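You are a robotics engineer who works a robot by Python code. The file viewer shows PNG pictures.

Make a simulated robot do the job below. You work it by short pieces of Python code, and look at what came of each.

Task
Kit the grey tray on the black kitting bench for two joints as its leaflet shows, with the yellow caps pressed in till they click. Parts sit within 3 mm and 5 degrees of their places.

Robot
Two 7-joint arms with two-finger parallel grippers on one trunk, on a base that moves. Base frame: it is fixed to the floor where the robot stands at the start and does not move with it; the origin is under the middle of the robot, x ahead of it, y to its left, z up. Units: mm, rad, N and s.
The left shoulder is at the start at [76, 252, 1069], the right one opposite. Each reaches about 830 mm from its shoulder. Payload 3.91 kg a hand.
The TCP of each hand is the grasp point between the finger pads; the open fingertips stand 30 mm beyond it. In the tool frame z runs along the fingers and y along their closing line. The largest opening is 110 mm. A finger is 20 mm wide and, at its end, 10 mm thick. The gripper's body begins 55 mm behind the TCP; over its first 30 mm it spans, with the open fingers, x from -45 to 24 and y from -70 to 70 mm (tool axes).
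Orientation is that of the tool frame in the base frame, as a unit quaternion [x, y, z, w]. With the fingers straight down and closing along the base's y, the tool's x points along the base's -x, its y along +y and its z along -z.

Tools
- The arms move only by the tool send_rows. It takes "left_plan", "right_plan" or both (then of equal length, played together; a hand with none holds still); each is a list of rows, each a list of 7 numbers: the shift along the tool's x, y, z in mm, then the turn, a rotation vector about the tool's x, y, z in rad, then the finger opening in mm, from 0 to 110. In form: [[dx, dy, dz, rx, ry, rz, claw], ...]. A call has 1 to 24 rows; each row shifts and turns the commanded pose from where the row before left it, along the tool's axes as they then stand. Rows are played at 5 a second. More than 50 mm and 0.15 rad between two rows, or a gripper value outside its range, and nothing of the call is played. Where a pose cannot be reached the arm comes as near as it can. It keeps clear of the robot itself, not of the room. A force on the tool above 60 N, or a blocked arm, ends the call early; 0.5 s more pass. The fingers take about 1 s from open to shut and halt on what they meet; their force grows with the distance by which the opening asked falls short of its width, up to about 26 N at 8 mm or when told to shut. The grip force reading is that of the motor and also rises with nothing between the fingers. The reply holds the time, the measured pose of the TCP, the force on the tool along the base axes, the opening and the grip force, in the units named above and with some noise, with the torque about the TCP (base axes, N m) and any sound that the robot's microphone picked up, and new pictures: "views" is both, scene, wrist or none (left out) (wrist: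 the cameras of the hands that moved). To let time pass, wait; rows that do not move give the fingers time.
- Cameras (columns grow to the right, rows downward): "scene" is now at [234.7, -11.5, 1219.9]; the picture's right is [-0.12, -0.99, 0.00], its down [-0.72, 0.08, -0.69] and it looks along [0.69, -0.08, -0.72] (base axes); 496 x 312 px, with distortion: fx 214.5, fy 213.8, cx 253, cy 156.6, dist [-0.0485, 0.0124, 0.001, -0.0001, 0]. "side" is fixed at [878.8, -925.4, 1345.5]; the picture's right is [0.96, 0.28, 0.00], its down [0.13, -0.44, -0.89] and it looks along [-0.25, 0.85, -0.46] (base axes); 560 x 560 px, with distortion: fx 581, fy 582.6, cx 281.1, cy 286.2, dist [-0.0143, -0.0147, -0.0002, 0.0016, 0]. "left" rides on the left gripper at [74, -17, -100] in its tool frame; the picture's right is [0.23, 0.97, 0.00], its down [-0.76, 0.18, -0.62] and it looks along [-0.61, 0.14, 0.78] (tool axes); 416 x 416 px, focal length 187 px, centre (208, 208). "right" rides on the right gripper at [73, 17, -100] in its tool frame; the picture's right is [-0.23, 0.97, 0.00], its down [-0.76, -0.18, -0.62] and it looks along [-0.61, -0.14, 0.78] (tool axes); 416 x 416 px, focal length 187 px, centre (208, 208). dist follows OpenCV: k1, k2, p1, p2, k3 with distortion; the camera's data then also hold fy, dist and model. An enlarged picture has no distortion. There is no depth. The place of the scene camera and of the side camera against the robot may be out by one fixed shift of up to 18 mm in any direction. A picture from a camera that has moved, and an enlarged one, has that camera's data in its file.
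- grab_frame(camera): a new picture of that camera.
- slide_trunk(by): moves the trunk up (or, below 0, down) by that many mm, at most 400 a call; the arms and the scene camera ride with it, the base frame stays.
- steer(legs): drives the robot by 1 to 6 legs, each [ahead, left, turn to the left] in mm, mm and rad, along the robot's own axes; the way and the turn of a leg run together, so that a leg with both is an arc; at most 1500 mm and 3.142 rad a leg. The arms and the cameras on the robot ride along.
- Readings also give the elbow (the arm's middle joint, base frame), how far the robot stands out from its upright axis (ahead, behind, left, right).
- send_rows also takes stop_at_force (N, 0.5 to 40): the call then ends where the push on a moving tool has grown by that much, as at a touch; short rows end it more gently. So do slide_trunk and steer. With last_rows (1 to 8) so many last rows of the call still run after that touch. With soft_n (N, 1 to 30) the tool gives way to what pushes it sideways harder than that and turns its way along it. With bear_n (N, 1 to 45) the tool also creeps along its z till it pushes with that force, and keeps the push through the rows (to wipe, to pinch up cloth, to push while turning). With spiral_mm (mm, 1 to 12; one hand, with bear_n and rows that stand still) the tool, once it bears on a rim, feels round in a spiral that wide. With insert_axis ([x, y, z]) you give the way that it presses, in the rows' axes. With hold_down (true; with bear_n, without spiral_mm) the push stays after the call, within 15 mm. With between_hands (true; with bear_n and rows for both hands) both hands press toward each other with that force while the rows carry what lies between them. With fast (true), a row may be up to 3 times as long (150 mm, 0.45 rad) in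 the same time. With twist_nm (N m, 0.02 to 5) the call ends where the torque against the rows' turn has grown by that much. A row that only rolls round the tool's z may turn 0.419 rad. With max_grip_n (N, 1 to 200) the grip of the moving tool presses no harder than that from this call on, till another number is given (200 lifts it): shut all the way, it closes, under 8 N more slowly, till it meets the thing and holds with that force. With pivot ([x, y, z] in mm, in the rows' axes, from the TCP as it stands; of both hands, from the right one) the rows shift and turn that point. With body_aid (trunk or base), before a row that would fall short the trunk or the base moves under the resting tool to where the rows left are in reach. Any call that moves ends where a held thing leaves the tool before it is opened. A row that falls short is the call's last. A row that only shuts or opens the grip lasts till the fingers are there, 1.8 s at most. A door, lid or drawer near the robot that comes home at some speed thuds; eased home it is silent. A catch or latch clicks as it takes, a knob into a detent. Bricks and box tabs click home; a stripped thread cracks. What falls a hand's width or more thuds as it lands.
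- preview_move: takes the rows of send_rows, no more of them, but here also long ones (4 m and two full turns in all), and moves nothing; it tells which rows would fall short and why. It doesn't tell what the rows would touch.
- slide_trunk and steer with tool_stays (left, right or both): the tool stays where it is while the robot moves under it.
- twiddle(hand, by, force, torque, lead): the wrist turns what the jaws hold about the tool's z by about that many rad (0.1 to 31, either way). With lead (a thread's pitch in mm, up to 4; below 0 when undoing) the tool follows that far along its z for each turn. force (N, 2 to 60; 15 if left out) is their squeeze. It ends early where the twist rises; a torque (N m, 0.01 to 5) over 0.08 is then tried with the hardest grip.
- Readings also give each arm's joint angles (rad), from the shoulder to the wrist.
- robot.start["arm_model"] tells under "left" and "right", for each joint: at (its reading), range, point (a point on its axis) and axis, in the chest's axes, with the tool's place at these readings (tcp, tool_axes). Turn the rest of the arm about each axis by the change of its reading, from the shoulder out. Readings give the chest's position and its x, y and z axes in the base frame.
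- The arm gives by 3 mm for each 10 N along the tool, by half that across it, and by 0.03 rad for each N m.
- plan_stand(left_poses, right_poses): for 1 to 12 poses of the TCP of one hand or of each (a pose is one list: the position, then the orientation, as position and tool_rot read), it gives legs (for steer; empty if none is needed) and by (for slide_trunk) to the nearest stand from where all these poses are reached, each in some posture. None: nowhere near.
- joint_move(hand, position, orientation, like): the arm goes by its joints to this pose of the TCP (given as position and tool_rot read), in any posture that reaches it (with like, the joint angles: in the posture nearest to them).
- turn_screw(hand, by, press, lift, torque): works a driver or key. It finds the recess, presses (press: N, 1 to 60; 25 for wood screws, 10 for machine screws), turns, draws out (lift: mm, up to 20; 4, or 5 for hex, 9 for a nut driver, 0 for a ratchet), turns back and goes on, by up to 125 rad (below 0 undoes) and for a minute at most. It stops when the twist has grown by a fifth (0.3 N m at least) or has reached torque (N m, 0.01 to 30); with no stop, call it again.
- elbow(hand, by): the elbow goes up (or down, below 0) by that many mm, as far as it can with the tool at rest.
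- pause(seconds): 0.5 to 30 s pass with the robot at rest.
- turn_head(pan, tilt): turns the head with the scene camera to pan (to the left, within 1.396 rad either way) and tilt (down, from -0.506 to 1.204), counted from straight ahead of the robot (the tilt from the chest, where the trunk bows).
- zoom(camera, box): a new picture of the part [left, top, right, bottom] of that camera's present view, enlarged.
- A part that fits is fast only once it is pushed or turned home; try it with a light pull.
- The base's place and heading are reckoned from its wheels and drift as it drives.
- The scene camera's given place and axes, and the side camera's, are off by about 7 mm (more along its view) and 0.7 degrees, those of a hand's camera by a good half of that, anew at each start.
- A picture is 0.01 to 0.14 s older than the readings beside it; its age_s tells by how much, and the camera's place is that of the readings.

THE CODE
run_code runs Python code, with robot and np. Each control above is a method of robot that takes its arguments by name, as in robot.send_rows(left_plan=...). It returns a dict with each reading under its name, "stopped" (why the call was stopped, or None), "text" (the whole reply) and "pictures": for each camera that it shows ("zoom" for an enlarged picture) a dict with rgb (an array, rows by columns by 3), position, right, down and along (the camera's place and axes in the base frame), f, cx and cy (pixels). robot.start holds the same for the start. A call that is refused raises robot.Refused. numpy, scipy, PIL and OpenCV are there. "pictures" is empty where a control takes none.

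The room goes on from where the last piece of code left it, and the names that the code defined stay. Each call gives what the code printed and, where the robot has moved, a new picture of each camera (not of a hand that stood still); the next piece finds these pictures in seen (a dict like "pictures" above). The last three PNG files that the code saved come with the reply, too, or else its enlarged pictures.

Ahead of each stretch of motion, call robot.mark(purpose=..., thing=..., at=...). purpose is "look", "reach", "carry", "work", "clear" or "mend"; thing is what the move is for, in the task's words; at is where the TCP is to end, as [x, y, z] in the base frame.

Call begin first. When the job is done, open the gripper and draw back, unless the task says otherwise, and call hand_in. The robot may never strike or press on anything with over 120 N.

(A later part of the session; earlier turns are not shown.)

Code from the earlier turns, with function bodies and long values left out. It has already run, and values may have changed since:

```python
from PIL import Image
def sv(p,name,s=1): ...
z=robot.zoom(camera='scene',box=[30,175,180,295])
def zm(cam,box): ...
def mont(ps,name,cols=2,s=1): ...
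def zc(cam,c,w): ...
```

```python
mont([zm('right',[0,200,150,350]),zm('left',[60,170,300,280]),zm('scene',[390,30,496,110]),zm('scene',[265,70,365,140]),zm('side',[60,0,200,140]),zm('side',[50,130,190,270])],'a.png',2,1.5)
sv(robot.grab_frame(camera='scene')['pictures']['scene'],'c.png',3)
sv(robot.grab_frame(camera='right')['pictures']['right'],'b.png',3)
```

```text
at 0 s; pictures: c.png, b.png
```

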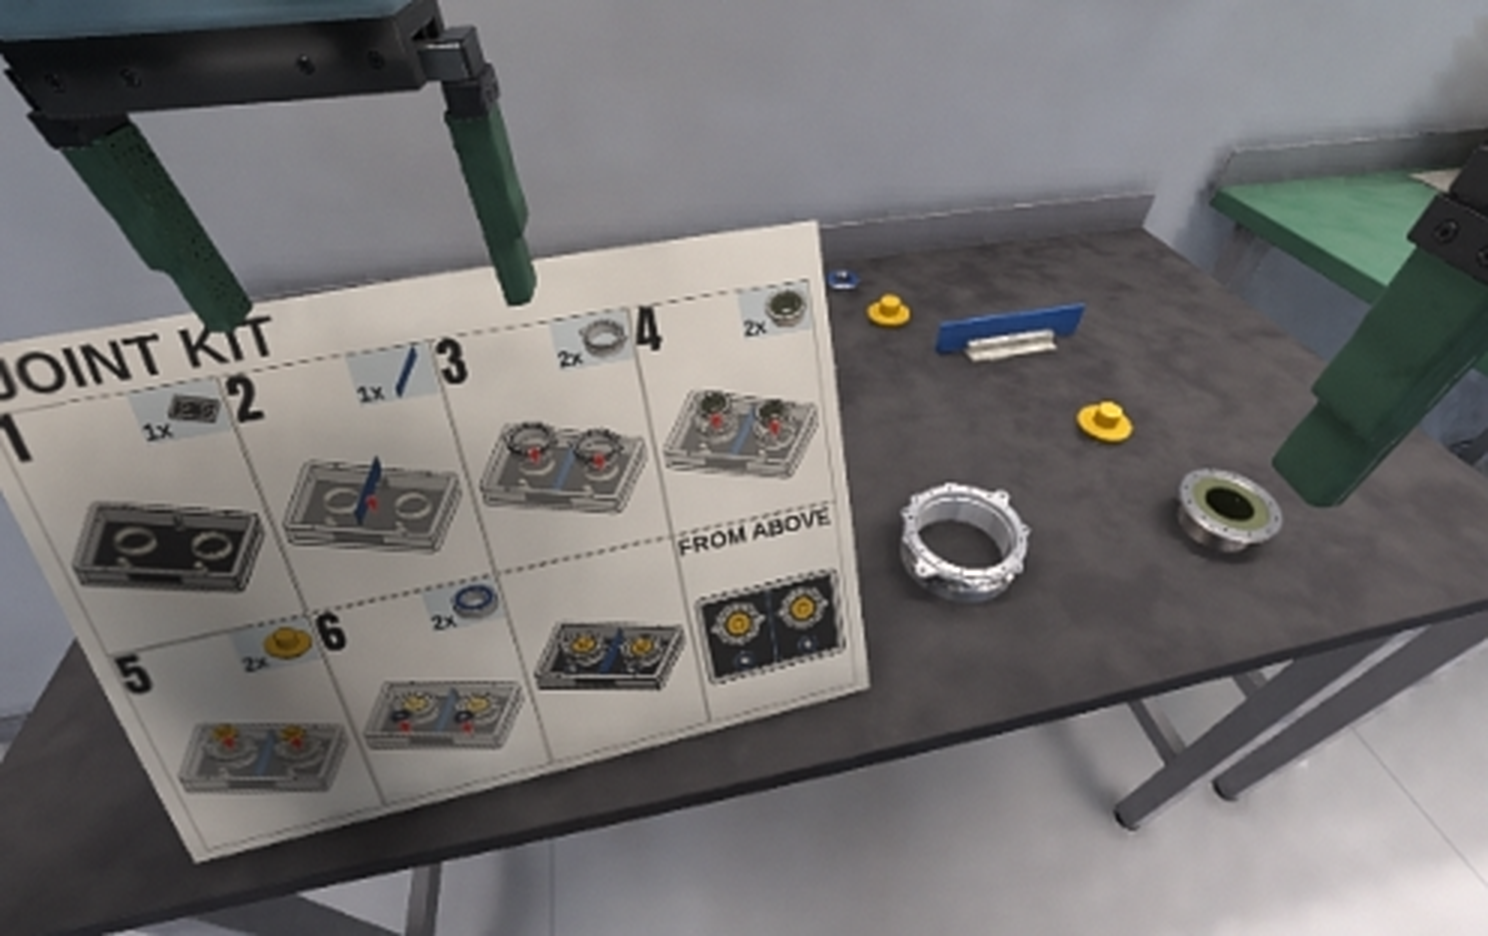

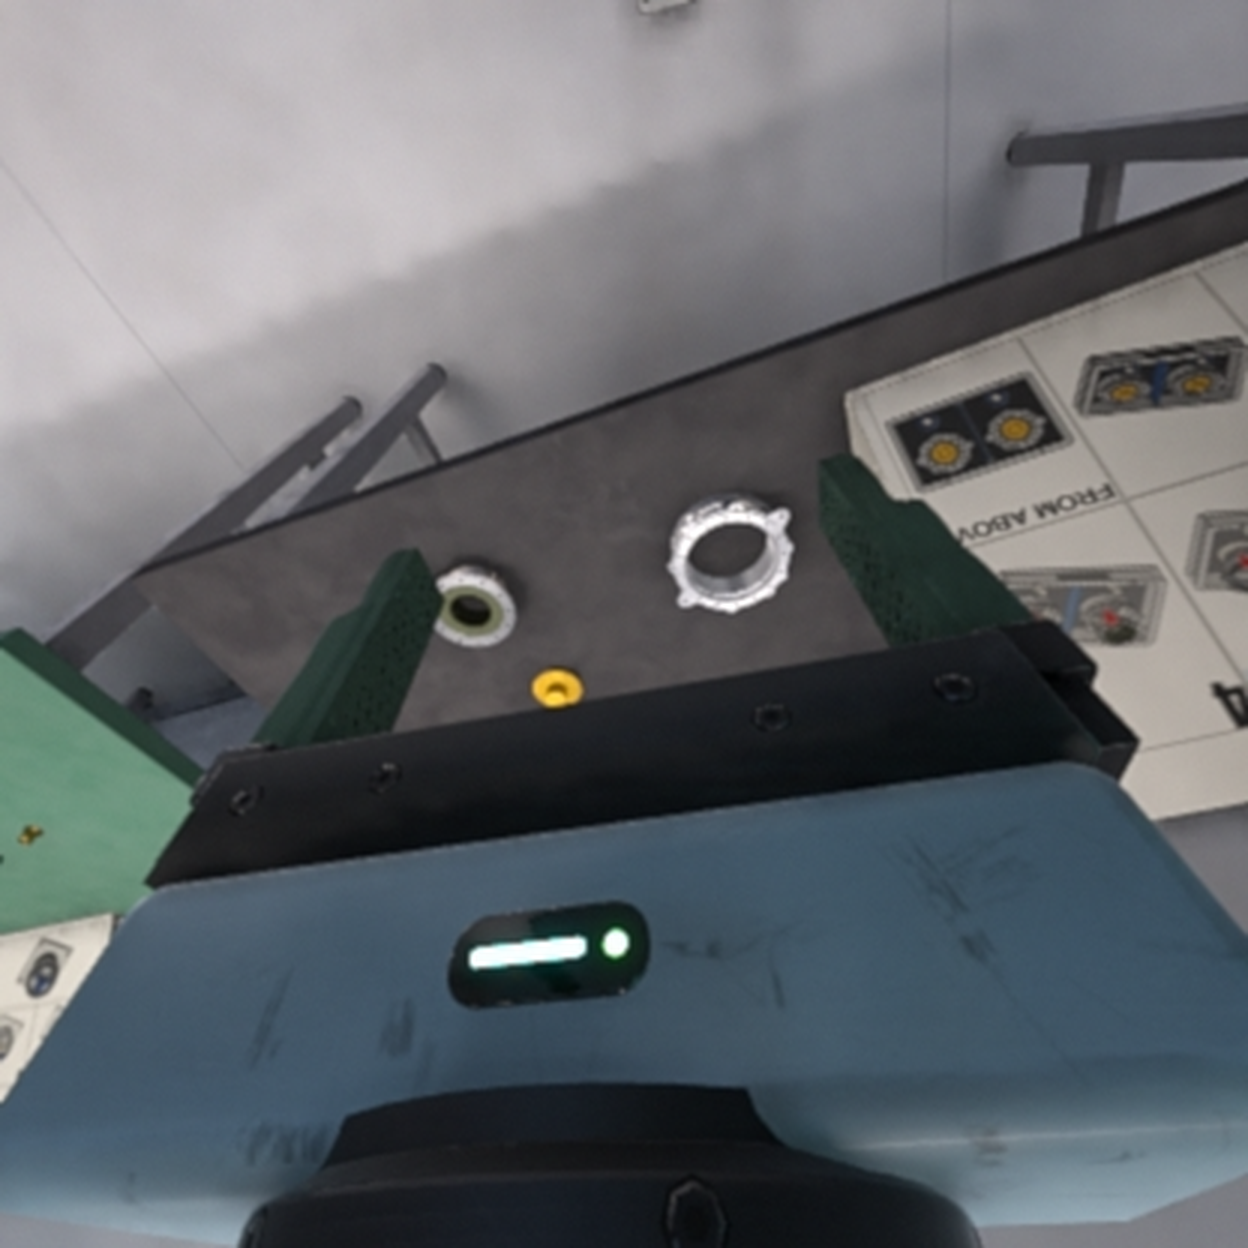

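View /workdir/runs/start0/a.png

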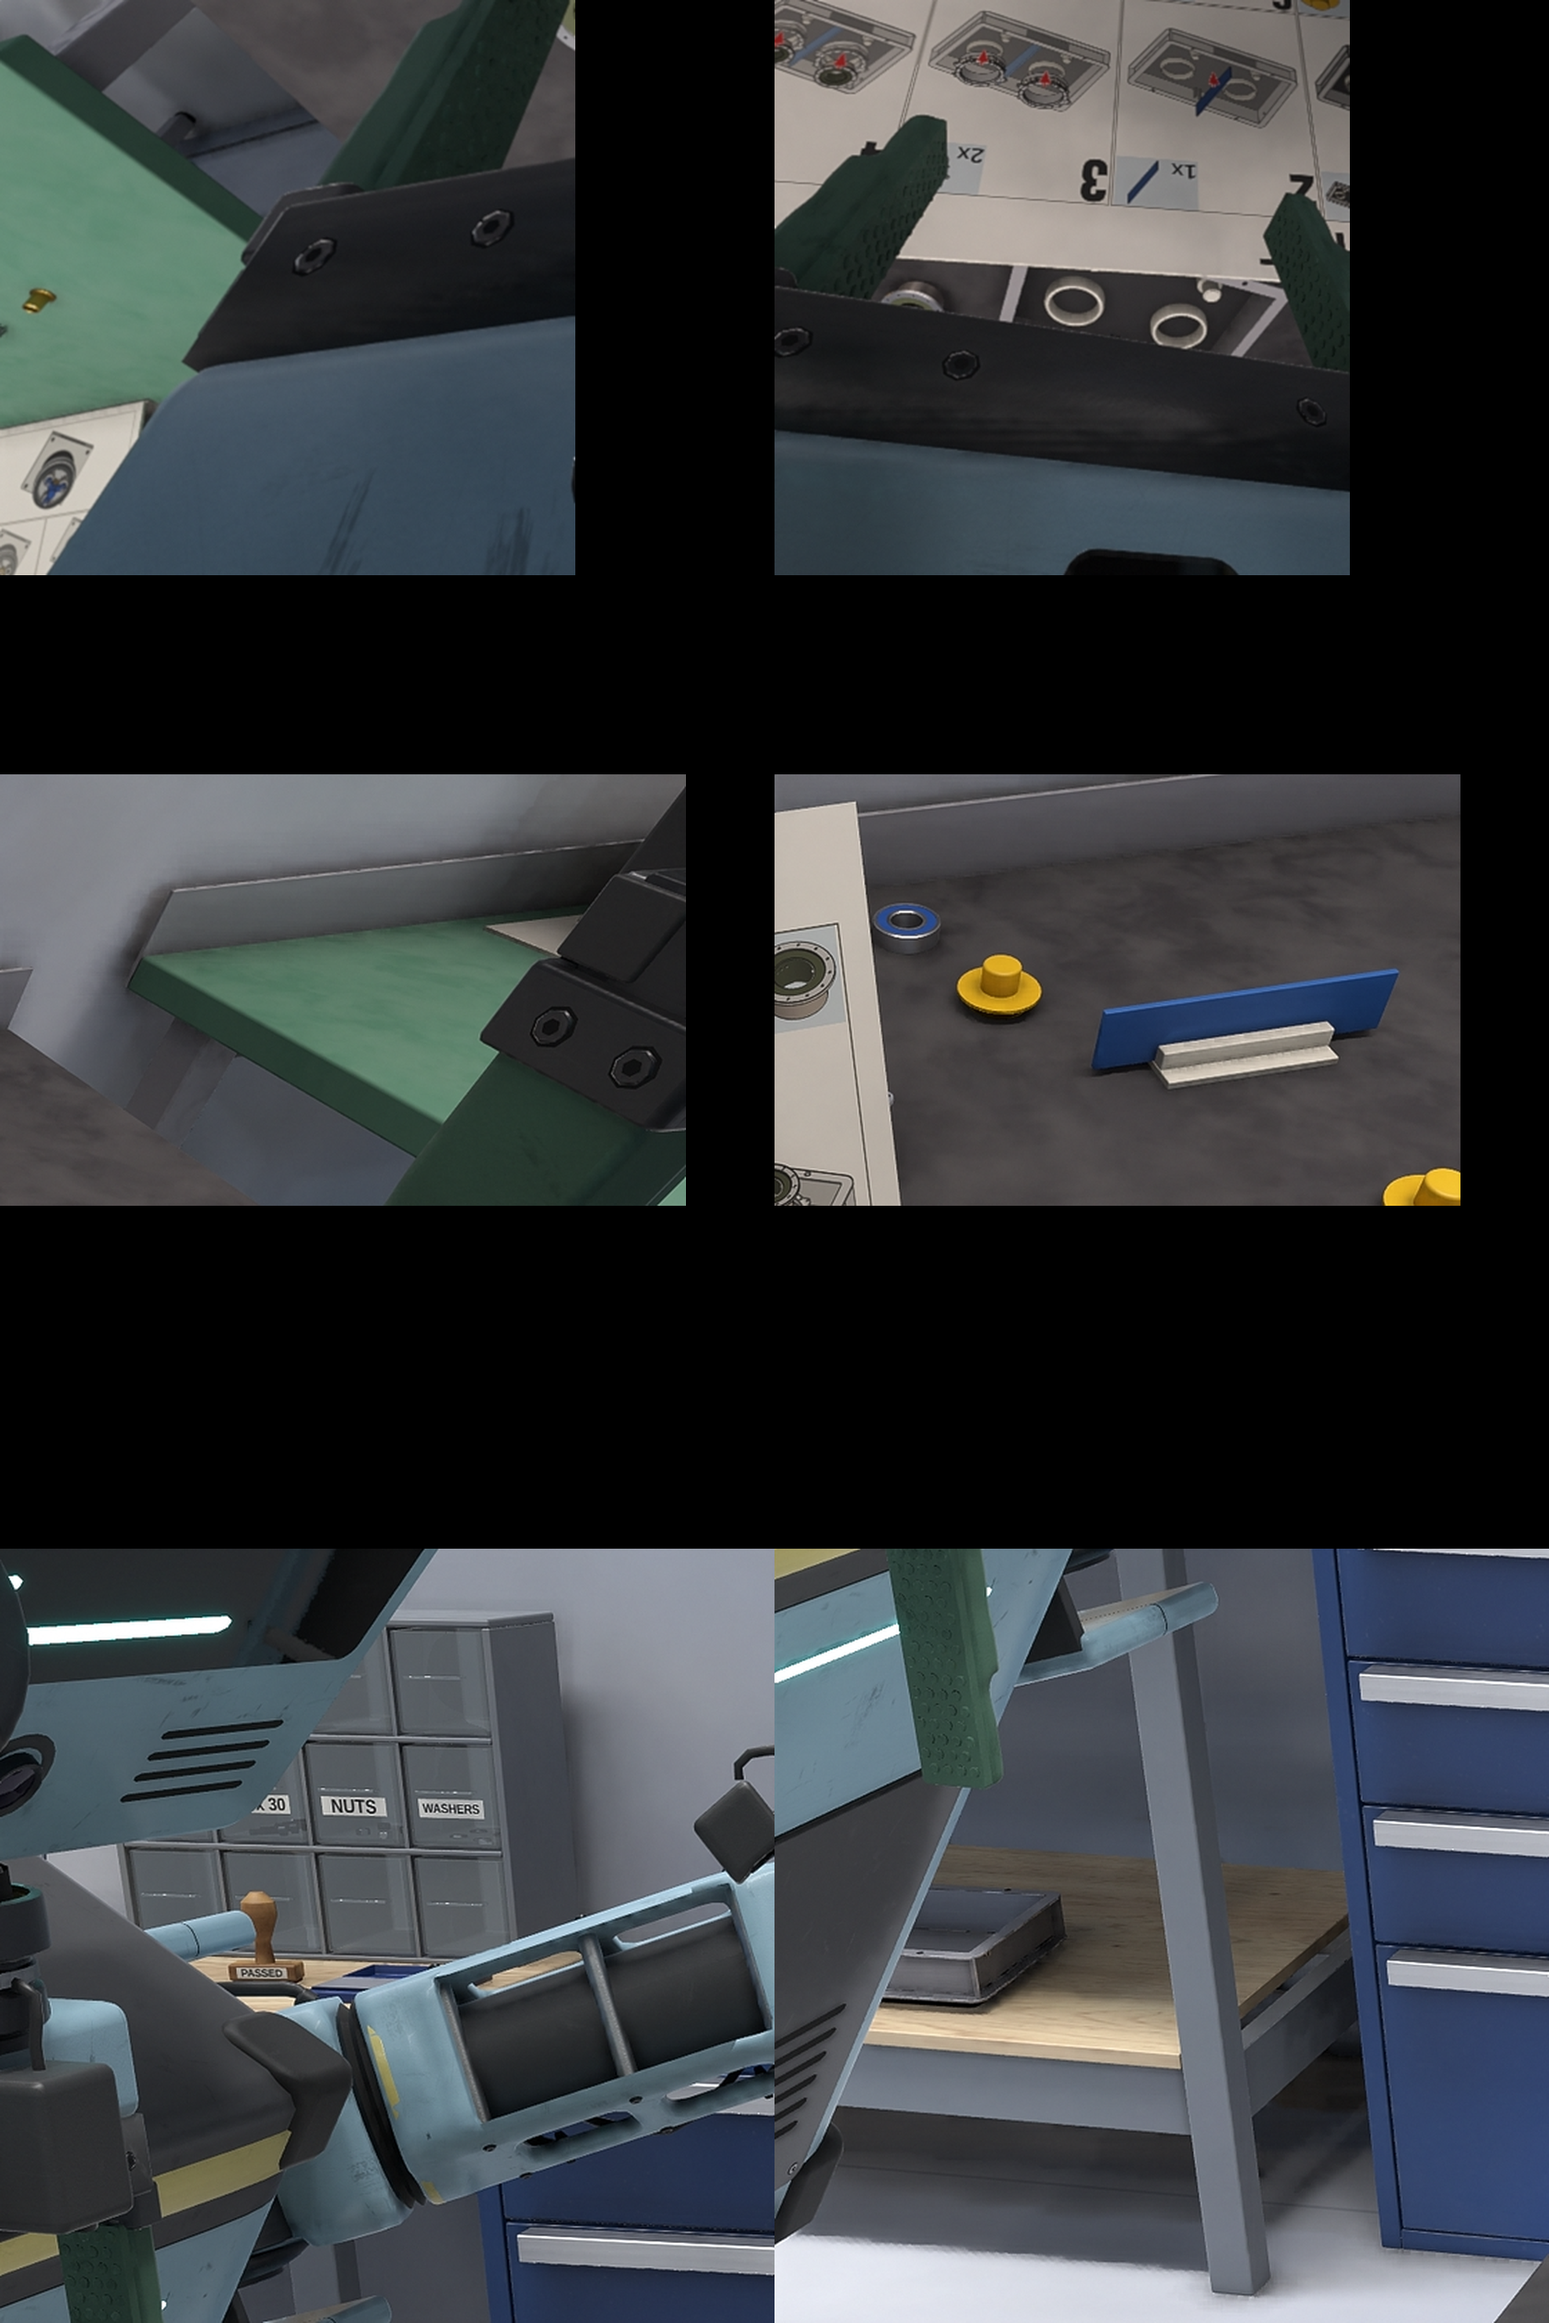

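```python
import cv2
from scipy.spatial.transform import Rotation as Rot
from scipy.optimize import least_squares
np.set_printoptions(precision=2,suppress=True,linewidth=160)
def ray(p,u,v):
    fy=p.get('fy',p['f'])
    if 'dist' in p and p['dist'] is not None:
        K=np.array([[p['f'],0,p['cx']],[0,fy,p['cy']],[0,0,1]])
        x,y=cv2.undistortPoints(np.array([[[u,v]]],float),K,np.array(p['dist']))[0,0]
    else: x,y=(u-p['cx'])/p['f'],(v-p['cy'])/fy
    d=np.array(p['right'])*x+np.array(p['down'])*y+np.array(p['along'])
    return np.array(p['position'],float),d/np.linalg.norm(d)
def tri(rs):
    A=np.zeros((3,3));b=np.zeros(3)
    for o,d in rs:
        M=np.eye(3)-np.outer(d,d);A+=M;b+=M@o
    X=np.linalg.solve(A,b)
    return X,[round(float(np.linalg.norm(np.cross(X-o,d))),1) for o,d in rs]
def onz(p,u,v,z):
    o,d=ray(p,u,v);return o+d*(z-o[2])/d[2]
P=robot.start['pictures']
S,D,Rr,L=P['scene'],P['side'],P['right'],P['left']
pts={'capA':[(S,1108/3,408/3),(D,580/2.5,1060/2.5),(Rr,560/3,700/3)],
'capB':[(S,890/3,300/3),(D,1023/2.5,957/2.5)],
'bear':[(S,843/3,276/3),(D,1170/2.5,962/2.5)],
'gearA':[(S,1229/3,505/3),(D,328/2.5,1056/2.5),(Rr,470/3,610/3)],
'housA':[(S,964/3,530/3),(D,500/2.5,830/2.5),(Rr,729/3,558/3)],
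'leafTR':[(S,817/3,221/3),(D,612/2.5,448/2.5)],
'leafBR':[(S,869/3,686/3),(D,430/2.5,770/2.5),(Rr,846/3,393/3),(L,74,26)],
'leafTL':[(D,711/2.5,296/2.5),(L,387,229)],
'leafBL':[(S,195/3,861/3),(L,334,56)],
'divL':[(S,940/3,322/3),(D,884/2.5,946/2.5)],
'divR':[(S,1085/3,303/3),(D,856/2.5,1163/2.5)],
'ringR':[(L,186,231),(D,1000/2.5,665/2.5)],
'ringL':[(L,229,243),(D,1035/2.5,603/2.5)],
}
for k,v in pts.items(): print(k,*tri([ray(*a) for a in v]))
```

```text
capA [ 644.64 -381.16  836.74] [4.2, 6.2, 3.1]
capB [ 858.3  -230.15  836.82] [7.4, 7.4]
bear [ 940.64 -194.63  824.18] [8.0, 8.0]
gearA [ 519.18 -418.5   840.85] [4.6, 5.3, 0.8]
housA [ 519.57 -200.96  843.45] [4.3, 9.6, 7.5]
leafTR [ 565.57  -80.11 1068.55] [3.8, 3.8]
leafBR [ 423.19 -105.77  817.64] [8.4, 10.4, 9.1, 5.6]
leafTL [ 513.85  313.43 1081.41] [8.5, 8.5]
leafBL [364.45 321.33 779.92] [0.3, 0.3]
divL [ 783.32 -261.56  852.51] [6.2, 6.2]
divR [ 800.4  -430.28  853.67] [5.9, 5.9]
ringR [803.46 132.07 848.46] [8.7, 8.7]
ringL [820.23 261.62 850.95] [7.7, 7.7]
at 0 s; pictures: none, as the robot has not moved
```

```python
def ony(p,u,v,y):
    o,d=ray(p,u,v);return o+d*(y-o[1])/d[1]
print('foot R',onz(S,1128/3,822/3,0),onz(Rr,437/3,370/3,0))
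print('foot green',onz(S,1225/3,795/3,0),onz(Rr,355/3,403/3,0))
print('foot L',onz(Rr,1010/3,150/3,0))
print('base bit',[onz(Rr,665/3,8/3,z) for z in (0,100,200,300,400)])
for uv in [(0,1240),(270,900),(530,580)]: print('edge side',onz(D,uv[0]/2.5,uv[1]/2.5,810))
for uv in [(140,572),(1245,185)]: print('edge right',onz(Rr,uv[0]/3,uv[1]/3,810))
for uv in [(30,930),(1480,595),(1145,228),(75,640)]: print('edge scene',onz(S,uv[0]/3,uv[1]/3,810))
for uv in [(1175,555),(1385,1390)]: print('back edge side',onz(D,uv[0]/2.5,uv[1]/2.5,810))
for uv in [(280,320),(150,600),(322,345),(280,880),(235,945),(60,680)]: print('body far',uv,[ony(D,uv[0]/2.5,uv[1]/2.5,y) for y in (60,120,180)])
for uv in [(165,1020),(100,1110),(0,750)]: print('body near',uv,[ony(D,uv[0]/2.5,uv[1]/2.5,y) for y in (-60,-120,-180)])
for n,uv,z in [('housB',(860,797),845),('gearB',(1066,806),841),('tFR',(823,652),862),('tBR',(1080,697),862),('tBL',(1138,558),862),('tFL',(920,528),862)]: print(n,onz(D,uv[0]/2.5,uv[1]/2.5,z))
def Q(yaw):  # fingers down, tool -x pointing at heading yaw
    return (Rot.from_euler('z',yaw)*Rot.from_quat([0,1,0,0]))
def pose(x,y,z,yaw=0.13): return [x,y,z]+list(Q(yaw).as_quat())
parts=[pose(792,-346,860,0.13-1.57),pose(520,-201,850),pose(750,-50,850),pose(519,-418,850),pose(880,-30,850),pose(645,-381,850),pose(858,-230,850),pose(940,-195,845)]
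tray=[pose(803,132,870),pose(790,270,870),pose(720,260,870)]
for kw in [dict(left_poses=parts+tray),dict(right_poses=parts+tray),dict(left_poses=tray,right_poses=parts)]:
    try: print(robot.plan_stand(**kw)['text'])
    except Exception as e: print(e)
mont([zm('side',[0,230,170,500]),zm('side',[0,0,280,280]),zm('right',[170,0,280,70]),zm('scene',[330,190,496,312])],'a.png',2,1.3)
```

```text
foot R [ 472.97 -690.41   -0.  ] [ 488.45 -671.71    0.  ]
foot green [ 491.02 -889.49    0.  ] [ 509.45 -866.65    0.  ]
foot L [388.42 390.54   0.  ]
base bit [array([ 102.52, -131.66,    0.  ]), array([ 117.09, -140.09,  100.  ]), array([ 131.66, -148.51,  200.  ]), array([ 146.23, -156.94,  300.  ]), array([ 160.8 , -165.37,  400.  ])]
edge side [ 417.5  -546.96  810.  ]
edge side [ 389.7  -260.02  810.  ]
edge side [340.07 296.11 810.  ]
edge right [ 438.55 -689.78  810.  ]
edge right [360.36 101.9  810.  ]
edge scene [330.8 372.1 810. ]
edge scene [ 428.29 -595.94  810.  ]
edge scene [1043.8  -666.73  810.  ]
edge scene [514.   457.62 810.  ]
back edge side [945.33 546.11 810.  ]
back edge side [1039.11 -447.11  810.  ]
body far (280, 320) [array([ 248.55,   60.  , 1104.66]), array([ 210.18,  120.  , 1089.99]), array([ 171.8 ,  180.  , 1075.33])]
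body far (150, 600) [array([ 81.8 ,  60.  , 853.45]), array([ 33.27, 120.  , 823.49]), array([-15.26, 180.  , 793.53])]
body far (322, 345) [array([ 282.56,   60.  , 1087.74]), array([ 246.25,  120.  , 1072.05]), array([ 209.95,  180.  , 1056.35])]
body far (280, 880) [array([169.25,  60.  , 578.12]), array([126.05, 120.  , 531.39]), array([ 82.84, 180.  , 484.67])]
body far (235, 945) [array([105.27,  60.  , 489.37]), array([ 58.17, 120.  , 437.24]), array([ 11.07, 180.  , 385.11])]
body far (60, 680) [array([-34.75,  60.  , 759.74]), array([-90.37, 120.  , 724.08]), array([-146.  ,  180.  ,  688.41])]
body near (165, 1020) [array([108.17, -60.  , 490.26]), array([ 161.6 , -120.  ,  549.55]), array([ 215.03, -180.  ,  608.85])]
body near (100, 1110) [array([  6.9 , -60.  , 355.34]), array([  67.35, -120.  ,  423.99]), array([ 127.8 , -180.  ,  492.64])]
body near (0, 750) [array([ -3.31, -60.  , 753.89]), array([  57.85, -120.  ,  794.9 ]), array([ 119.01, -180.  ,  835.92])]
housB [739.69 -81.73 845.  ]
gearB [874.22 -47.25 841.  ]
tFR [673.15 103.07 862.  ]
tBR [873.17  79.66 862.  ]
tBL [906.34 385.58 862.  ]
tFL [702.2  407.81 862.  ]
legs: [[300.0, -150.0, 0.0], [0.0, 0.0, -0.524]]
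by: 100.0
legs: [[150.0, 75.0, 0.0], [0.0, 0.0, 1.047]]
by: -100.0
legs: None
by: None
at 0 s; pictures: scene, side, a.png
```

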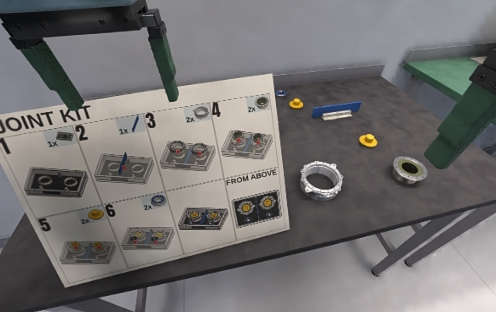

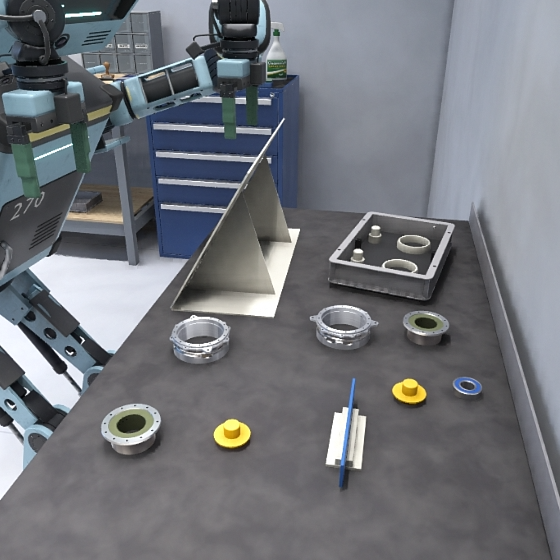

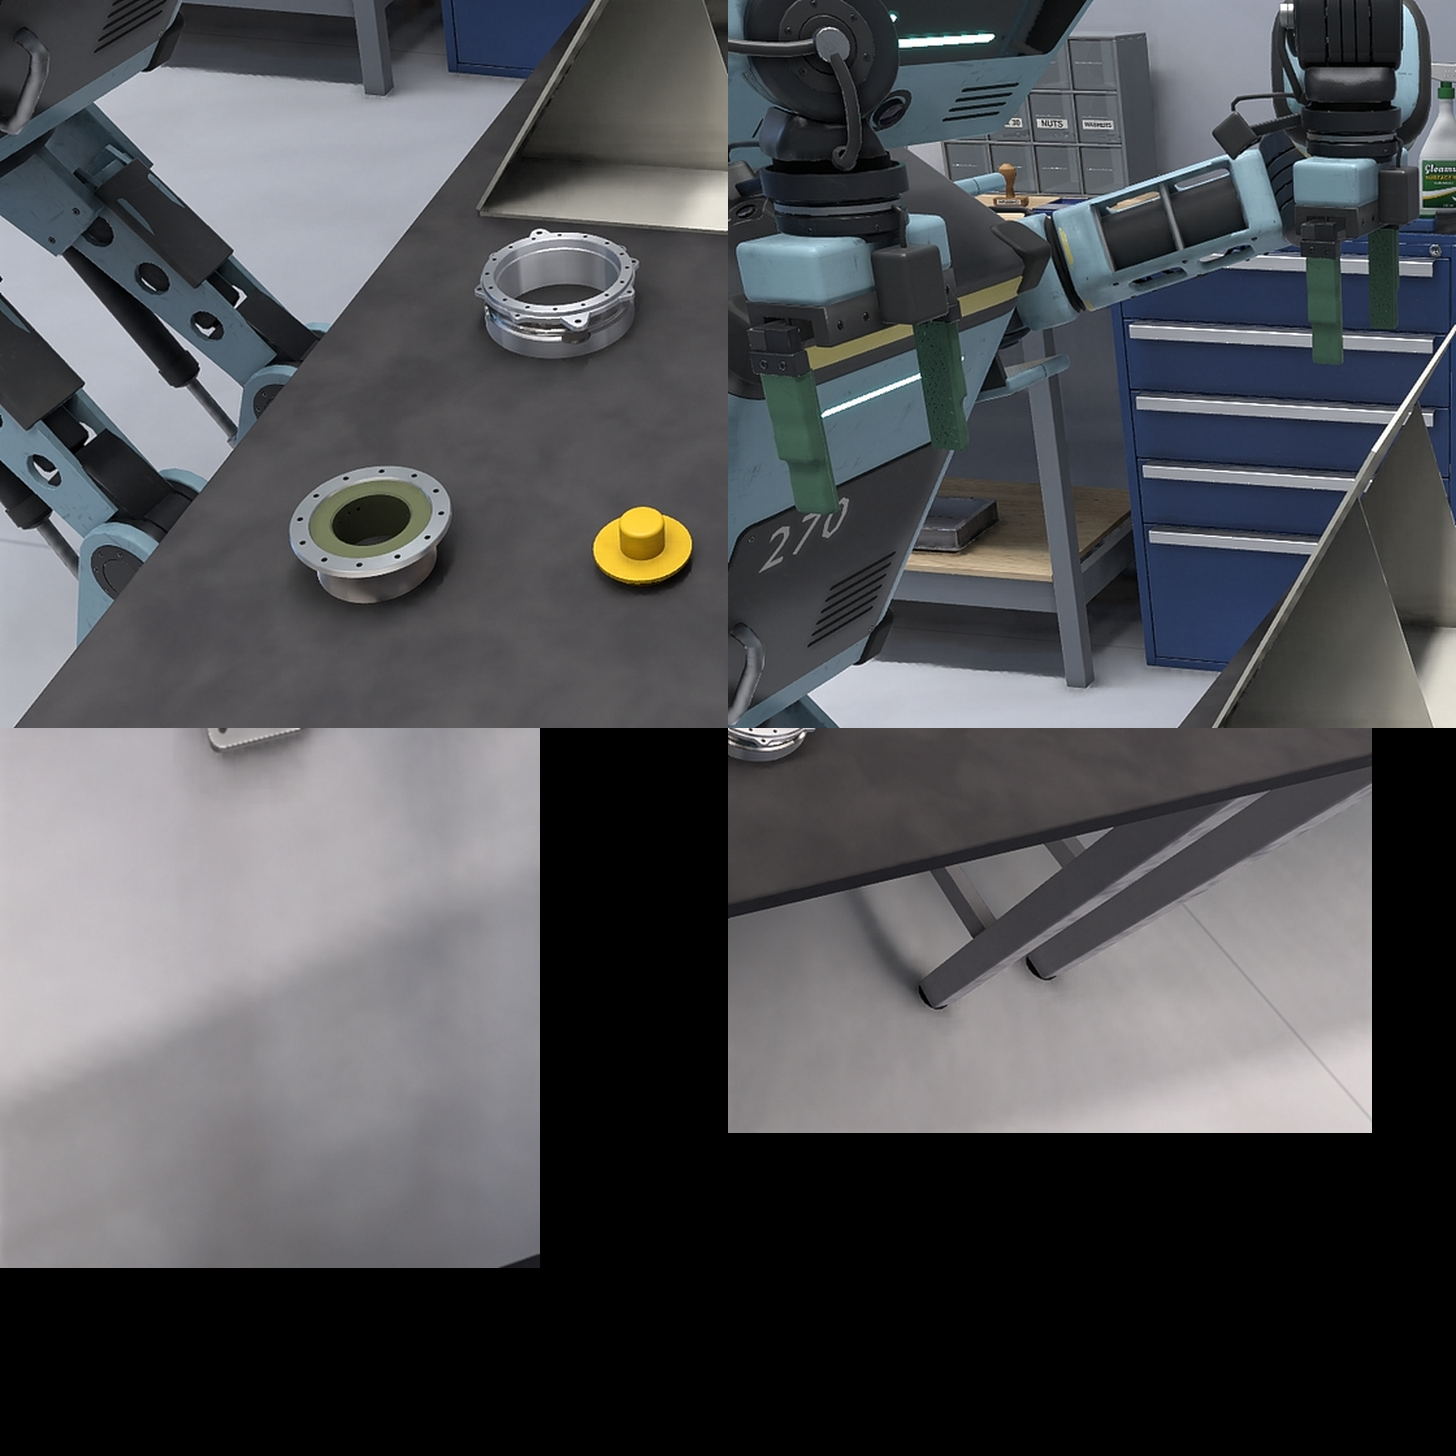

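```python
r=robot.preview_move(right_plan=[[-200,0,100,0,0,0,110],[-500,0,0,0,0,0,110]])
print({k:v for k,v in r.items() if k!='pictures'})
AM=robot.start['arm_model']
def fk(hand,q):
    m=AM[hand];R=np.eye(3);t=np.zeros(3);pts=[];axs=[]
    for i in range(7):
        p=np.array(m['point'][i]);a=np.array(m['axis'][i]);a=a/np.linalg.norm(a)
        pts.append(R@p+t);axs.append(R@a)
        Ri=cv2.Rodrigues(a*(q[i]-m['at'][i]))[0]
        t=t+R@(p-Ri@p);R=R@Ri
    return np.array(pts),np.array(axs),R@np.array(m['tcp'])+t,R@np.array(m['tool_axes']).T
for h in('left','right'):
    pts,axs,t,R=fk(h,np.zeros(7));print(pts,axs,t,R,sep='\n')
print(onz(D,400/2.5,640/2.5,0))
# keep sharp pictures of the start for later calibration
START={}
START['leaf_above_scene']=zc('scene',(255,207),82)
START['leaf_above_left']=zc('left',(103,58),80)
START['leaf_above_right']=zc('right',(327,143),75)
START['p4_left']=zc('left',(78,122),90)
START['p3_left']=zc('left',(163,128),85)
START['p4_scene']=zc('scene',(247,145),82)
START['p2_left']=zc('left',(242,135),85)
START['p1_left']=zc('left',(320,143),80)
mont([START[k]['rgb'][::-1,::-1] for k in('p4_left','p3_left','p1_left','leaf_above_right')],'a.png',2,2)
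```

```text
{'stopped': None, 'text': 'right hand would fall short: row 2 (row 2: joint 2 at its end (1 is at the shoulder); short by 430.0 mm and 0.0 rad; no clear posture reaches the last pose from here; it does with the base 450.0 mm ahead and 0.0 to the left; with body_aid the robot looks for a place from which the rows are in reach)', 'right hand would fall short': 'row 2 (row 2: joint 2 at its end (1 is at the shoulder); short by 430.0 mm and 0.0 rad; no clear posture reaches the last pose from here; it does with the base 450.0 mm ahead and 0.0 to the left; with body_aid the robot looks for a place from which the rows are in reach)'}
[[  20.    182.      0.  ]
 [  20.    252.      0.  ]
 [  19.97  251.99  -99.81]
 [  49.96  251.99 -332.84]
 [  20.    251.96 -431.13]
 [  19.94  252.   -640.03]
 [  19.92  251.91 -695.05]]
[[ 0. -1.  0.]
 [ 1.  0. -0.]
 [ 0.  0.  1.]
 [-0. -1.  0.]
 [ 0.  0.  1.]
 [-0. -1.  0.]
 [ 0. -0.  1.]]
[  19.91  251.84 -830.06]
[[-1.  0. -0.]
 [ 0.  1.  0.]
 [ 0.  0. -1.]]
[[  20.   -182.      0.  ]
 [  20.   -252.      0.  ]
 [  19.99 -252.    -99.89]
 [  49.97 -252.06 -332.82]
 [  19.95 -252.02 -431.1 ]
 [  19.92 -251.98 -640.04]
 [  19.91 -251.97 -695.01]]
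[[ 0. -1.  0.]
 [-1.  0.  0.]
 [-0. -0. -1.]
 [-0. -1.  0.]
 [-0.  0. -1.]
 [-0. -1. -0.]
 [-0.  0. -1.]]
[  19.94 -251.97 -830.06]
[[-1. -0. -0.]
 [ 0.  1.  0.]
 [ 0.  0. -1.]]
[-617.62 1729.75    0.  ]
at 0 s; pictures: scene, side, a.png
```

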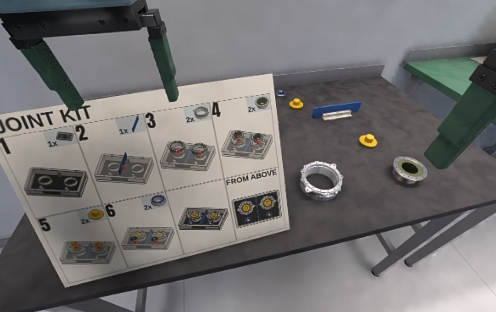

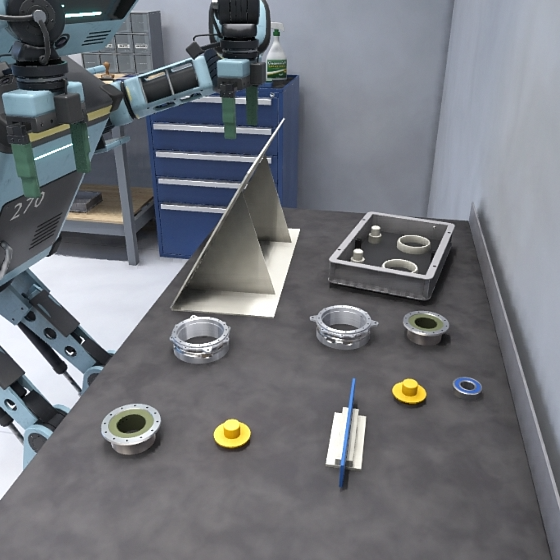

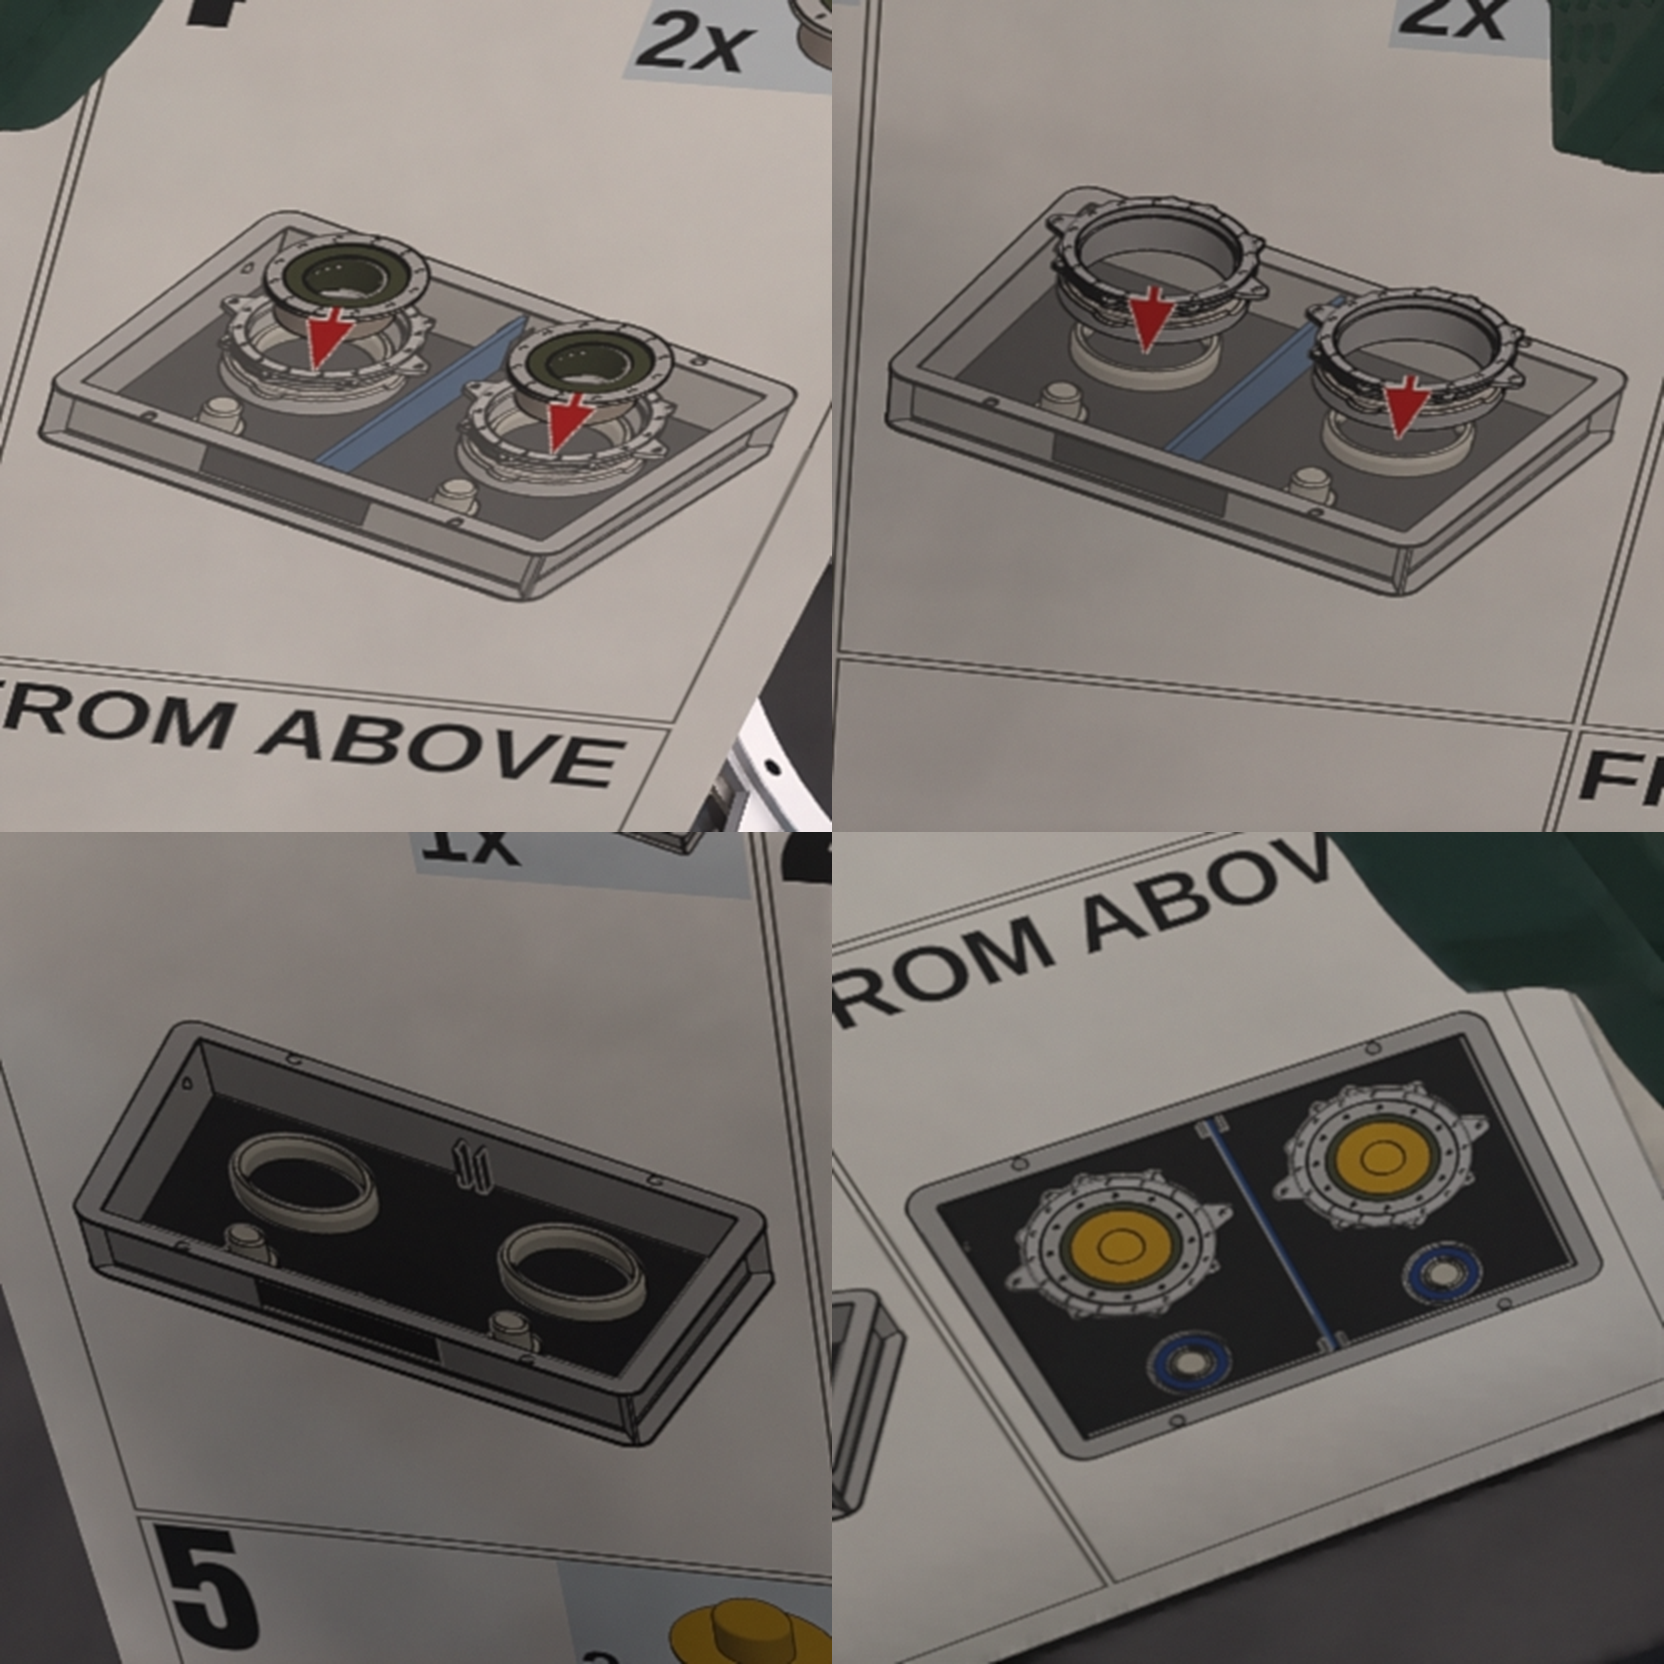

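```python
ims=[zc('left',(103,58),80)['rgb'].astype(float) for i in range(6)]
im=np.mean(ims,0).astype(np.uint8)
src=np.float32([(176,248),(763,313),(693,555),(60,488)])/2-0.25
s=5
dst=np.float32([(138,-88),(-138,-88),(-138,88),(138,88)])*[s,-s]+[160*s,110*s]
H=cv2.getPerspectiveTransform(src,dst.astype(np.float32))
w=cv2.warpPerspective(im,H,(320*s,220*s),flags=cv2.INTER_CUBIC)
Image.fromarray(np.clip(w*1.5,0,255).astype(np.uint8)).save('a.png')
```

```text
at 0 s; pictures: a.png
```

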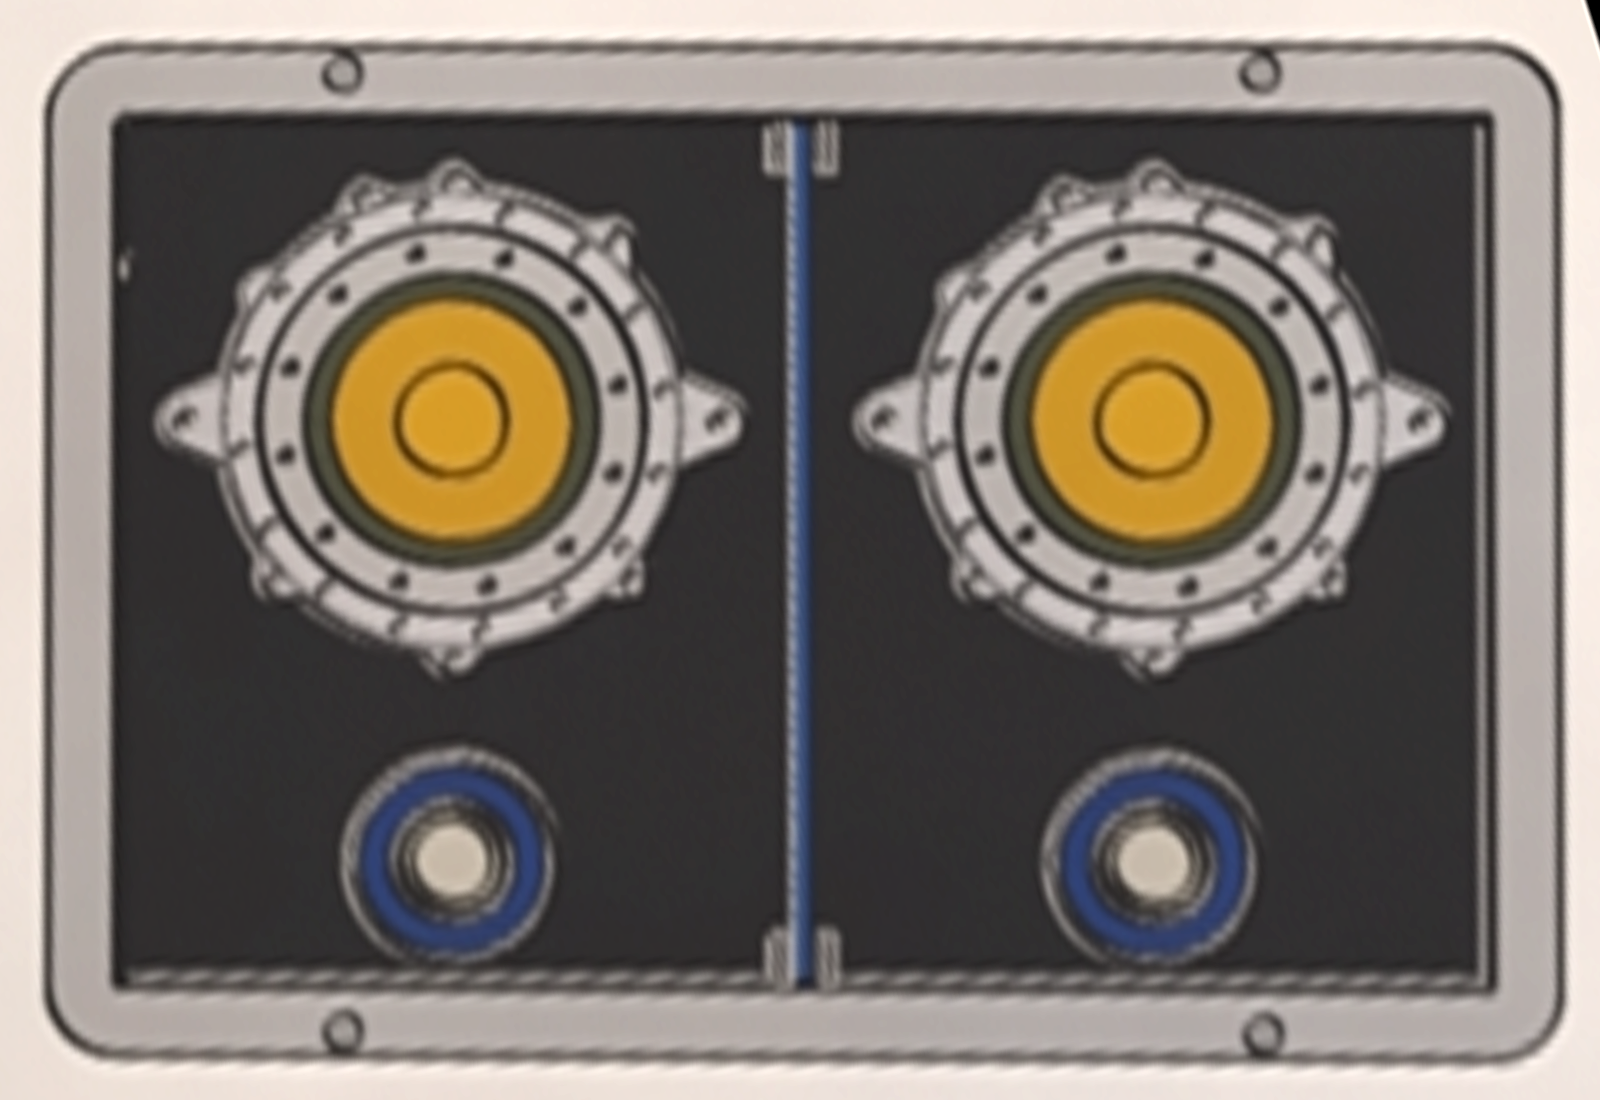

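```python
robot.mark(purpose='reach',thing='blue divider',at=[792,-346,870])
r=robot.slide_trunk(by=160)
print(r['text'])
sv(robot.grab_frame(camera='side')['pictures']['side'],'a.png',2.5)
sv(robot.grab_frame(camera='scene')['pictures']['scene'],'b.png',3)
```

```text
t: 2.5
left_position: [495.6, 120.5, 1267.8]
left_tool_rot: [0.0, 1.0, 0.0, -0.003]
left_contact_force: [-0.5, -0.5, 0.4]
left_wrist_torque: [-0.02, -0.01, 0.03]
left_grip_width: 109.9
left_grasp_force: 0.0
left_joint angles: [2.023, 0.368, -1.255, 1.349, -1.422, 2.009, -2.091]
left_elbow: [328.9, 343.5, 1324.4]
right_position: [353.9, -250.6, 1266.1]
right_tool_rot: [0.0, 1.0, 0.0, 0.0]
right_contact_force: [0.4, -0.4, 0.3]
right_wrist_torque: [0.01, 0.03, 0.02]
right_grip_width: 110.0
right_grasp_force: 0.1
right_joint angles: [-0.052, 2.466, 0.614, 2.007, 2.424, -1.372, 0.756]
right_elbow: [115.9, -444.9, 1494.9]
trunk travel left (down, up): [-492.0, 22.0]
robot x, y, heading: [-3.4, 4.0, 0.005]
stands out: [547.0, 280.0, 422.0, 526.0]
chest position: [2.2, 0.9, 1244.1]
chest axes: [[0.977, 0.0001, -0.2134], [0.0, 1.0, 0.0002], [0.2134, -0.0002, 0.977]]
head pan, tilt: [-0.117, 0.805]
at 3 s; pictures: scene, right, left, side, a.png, b.png
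```

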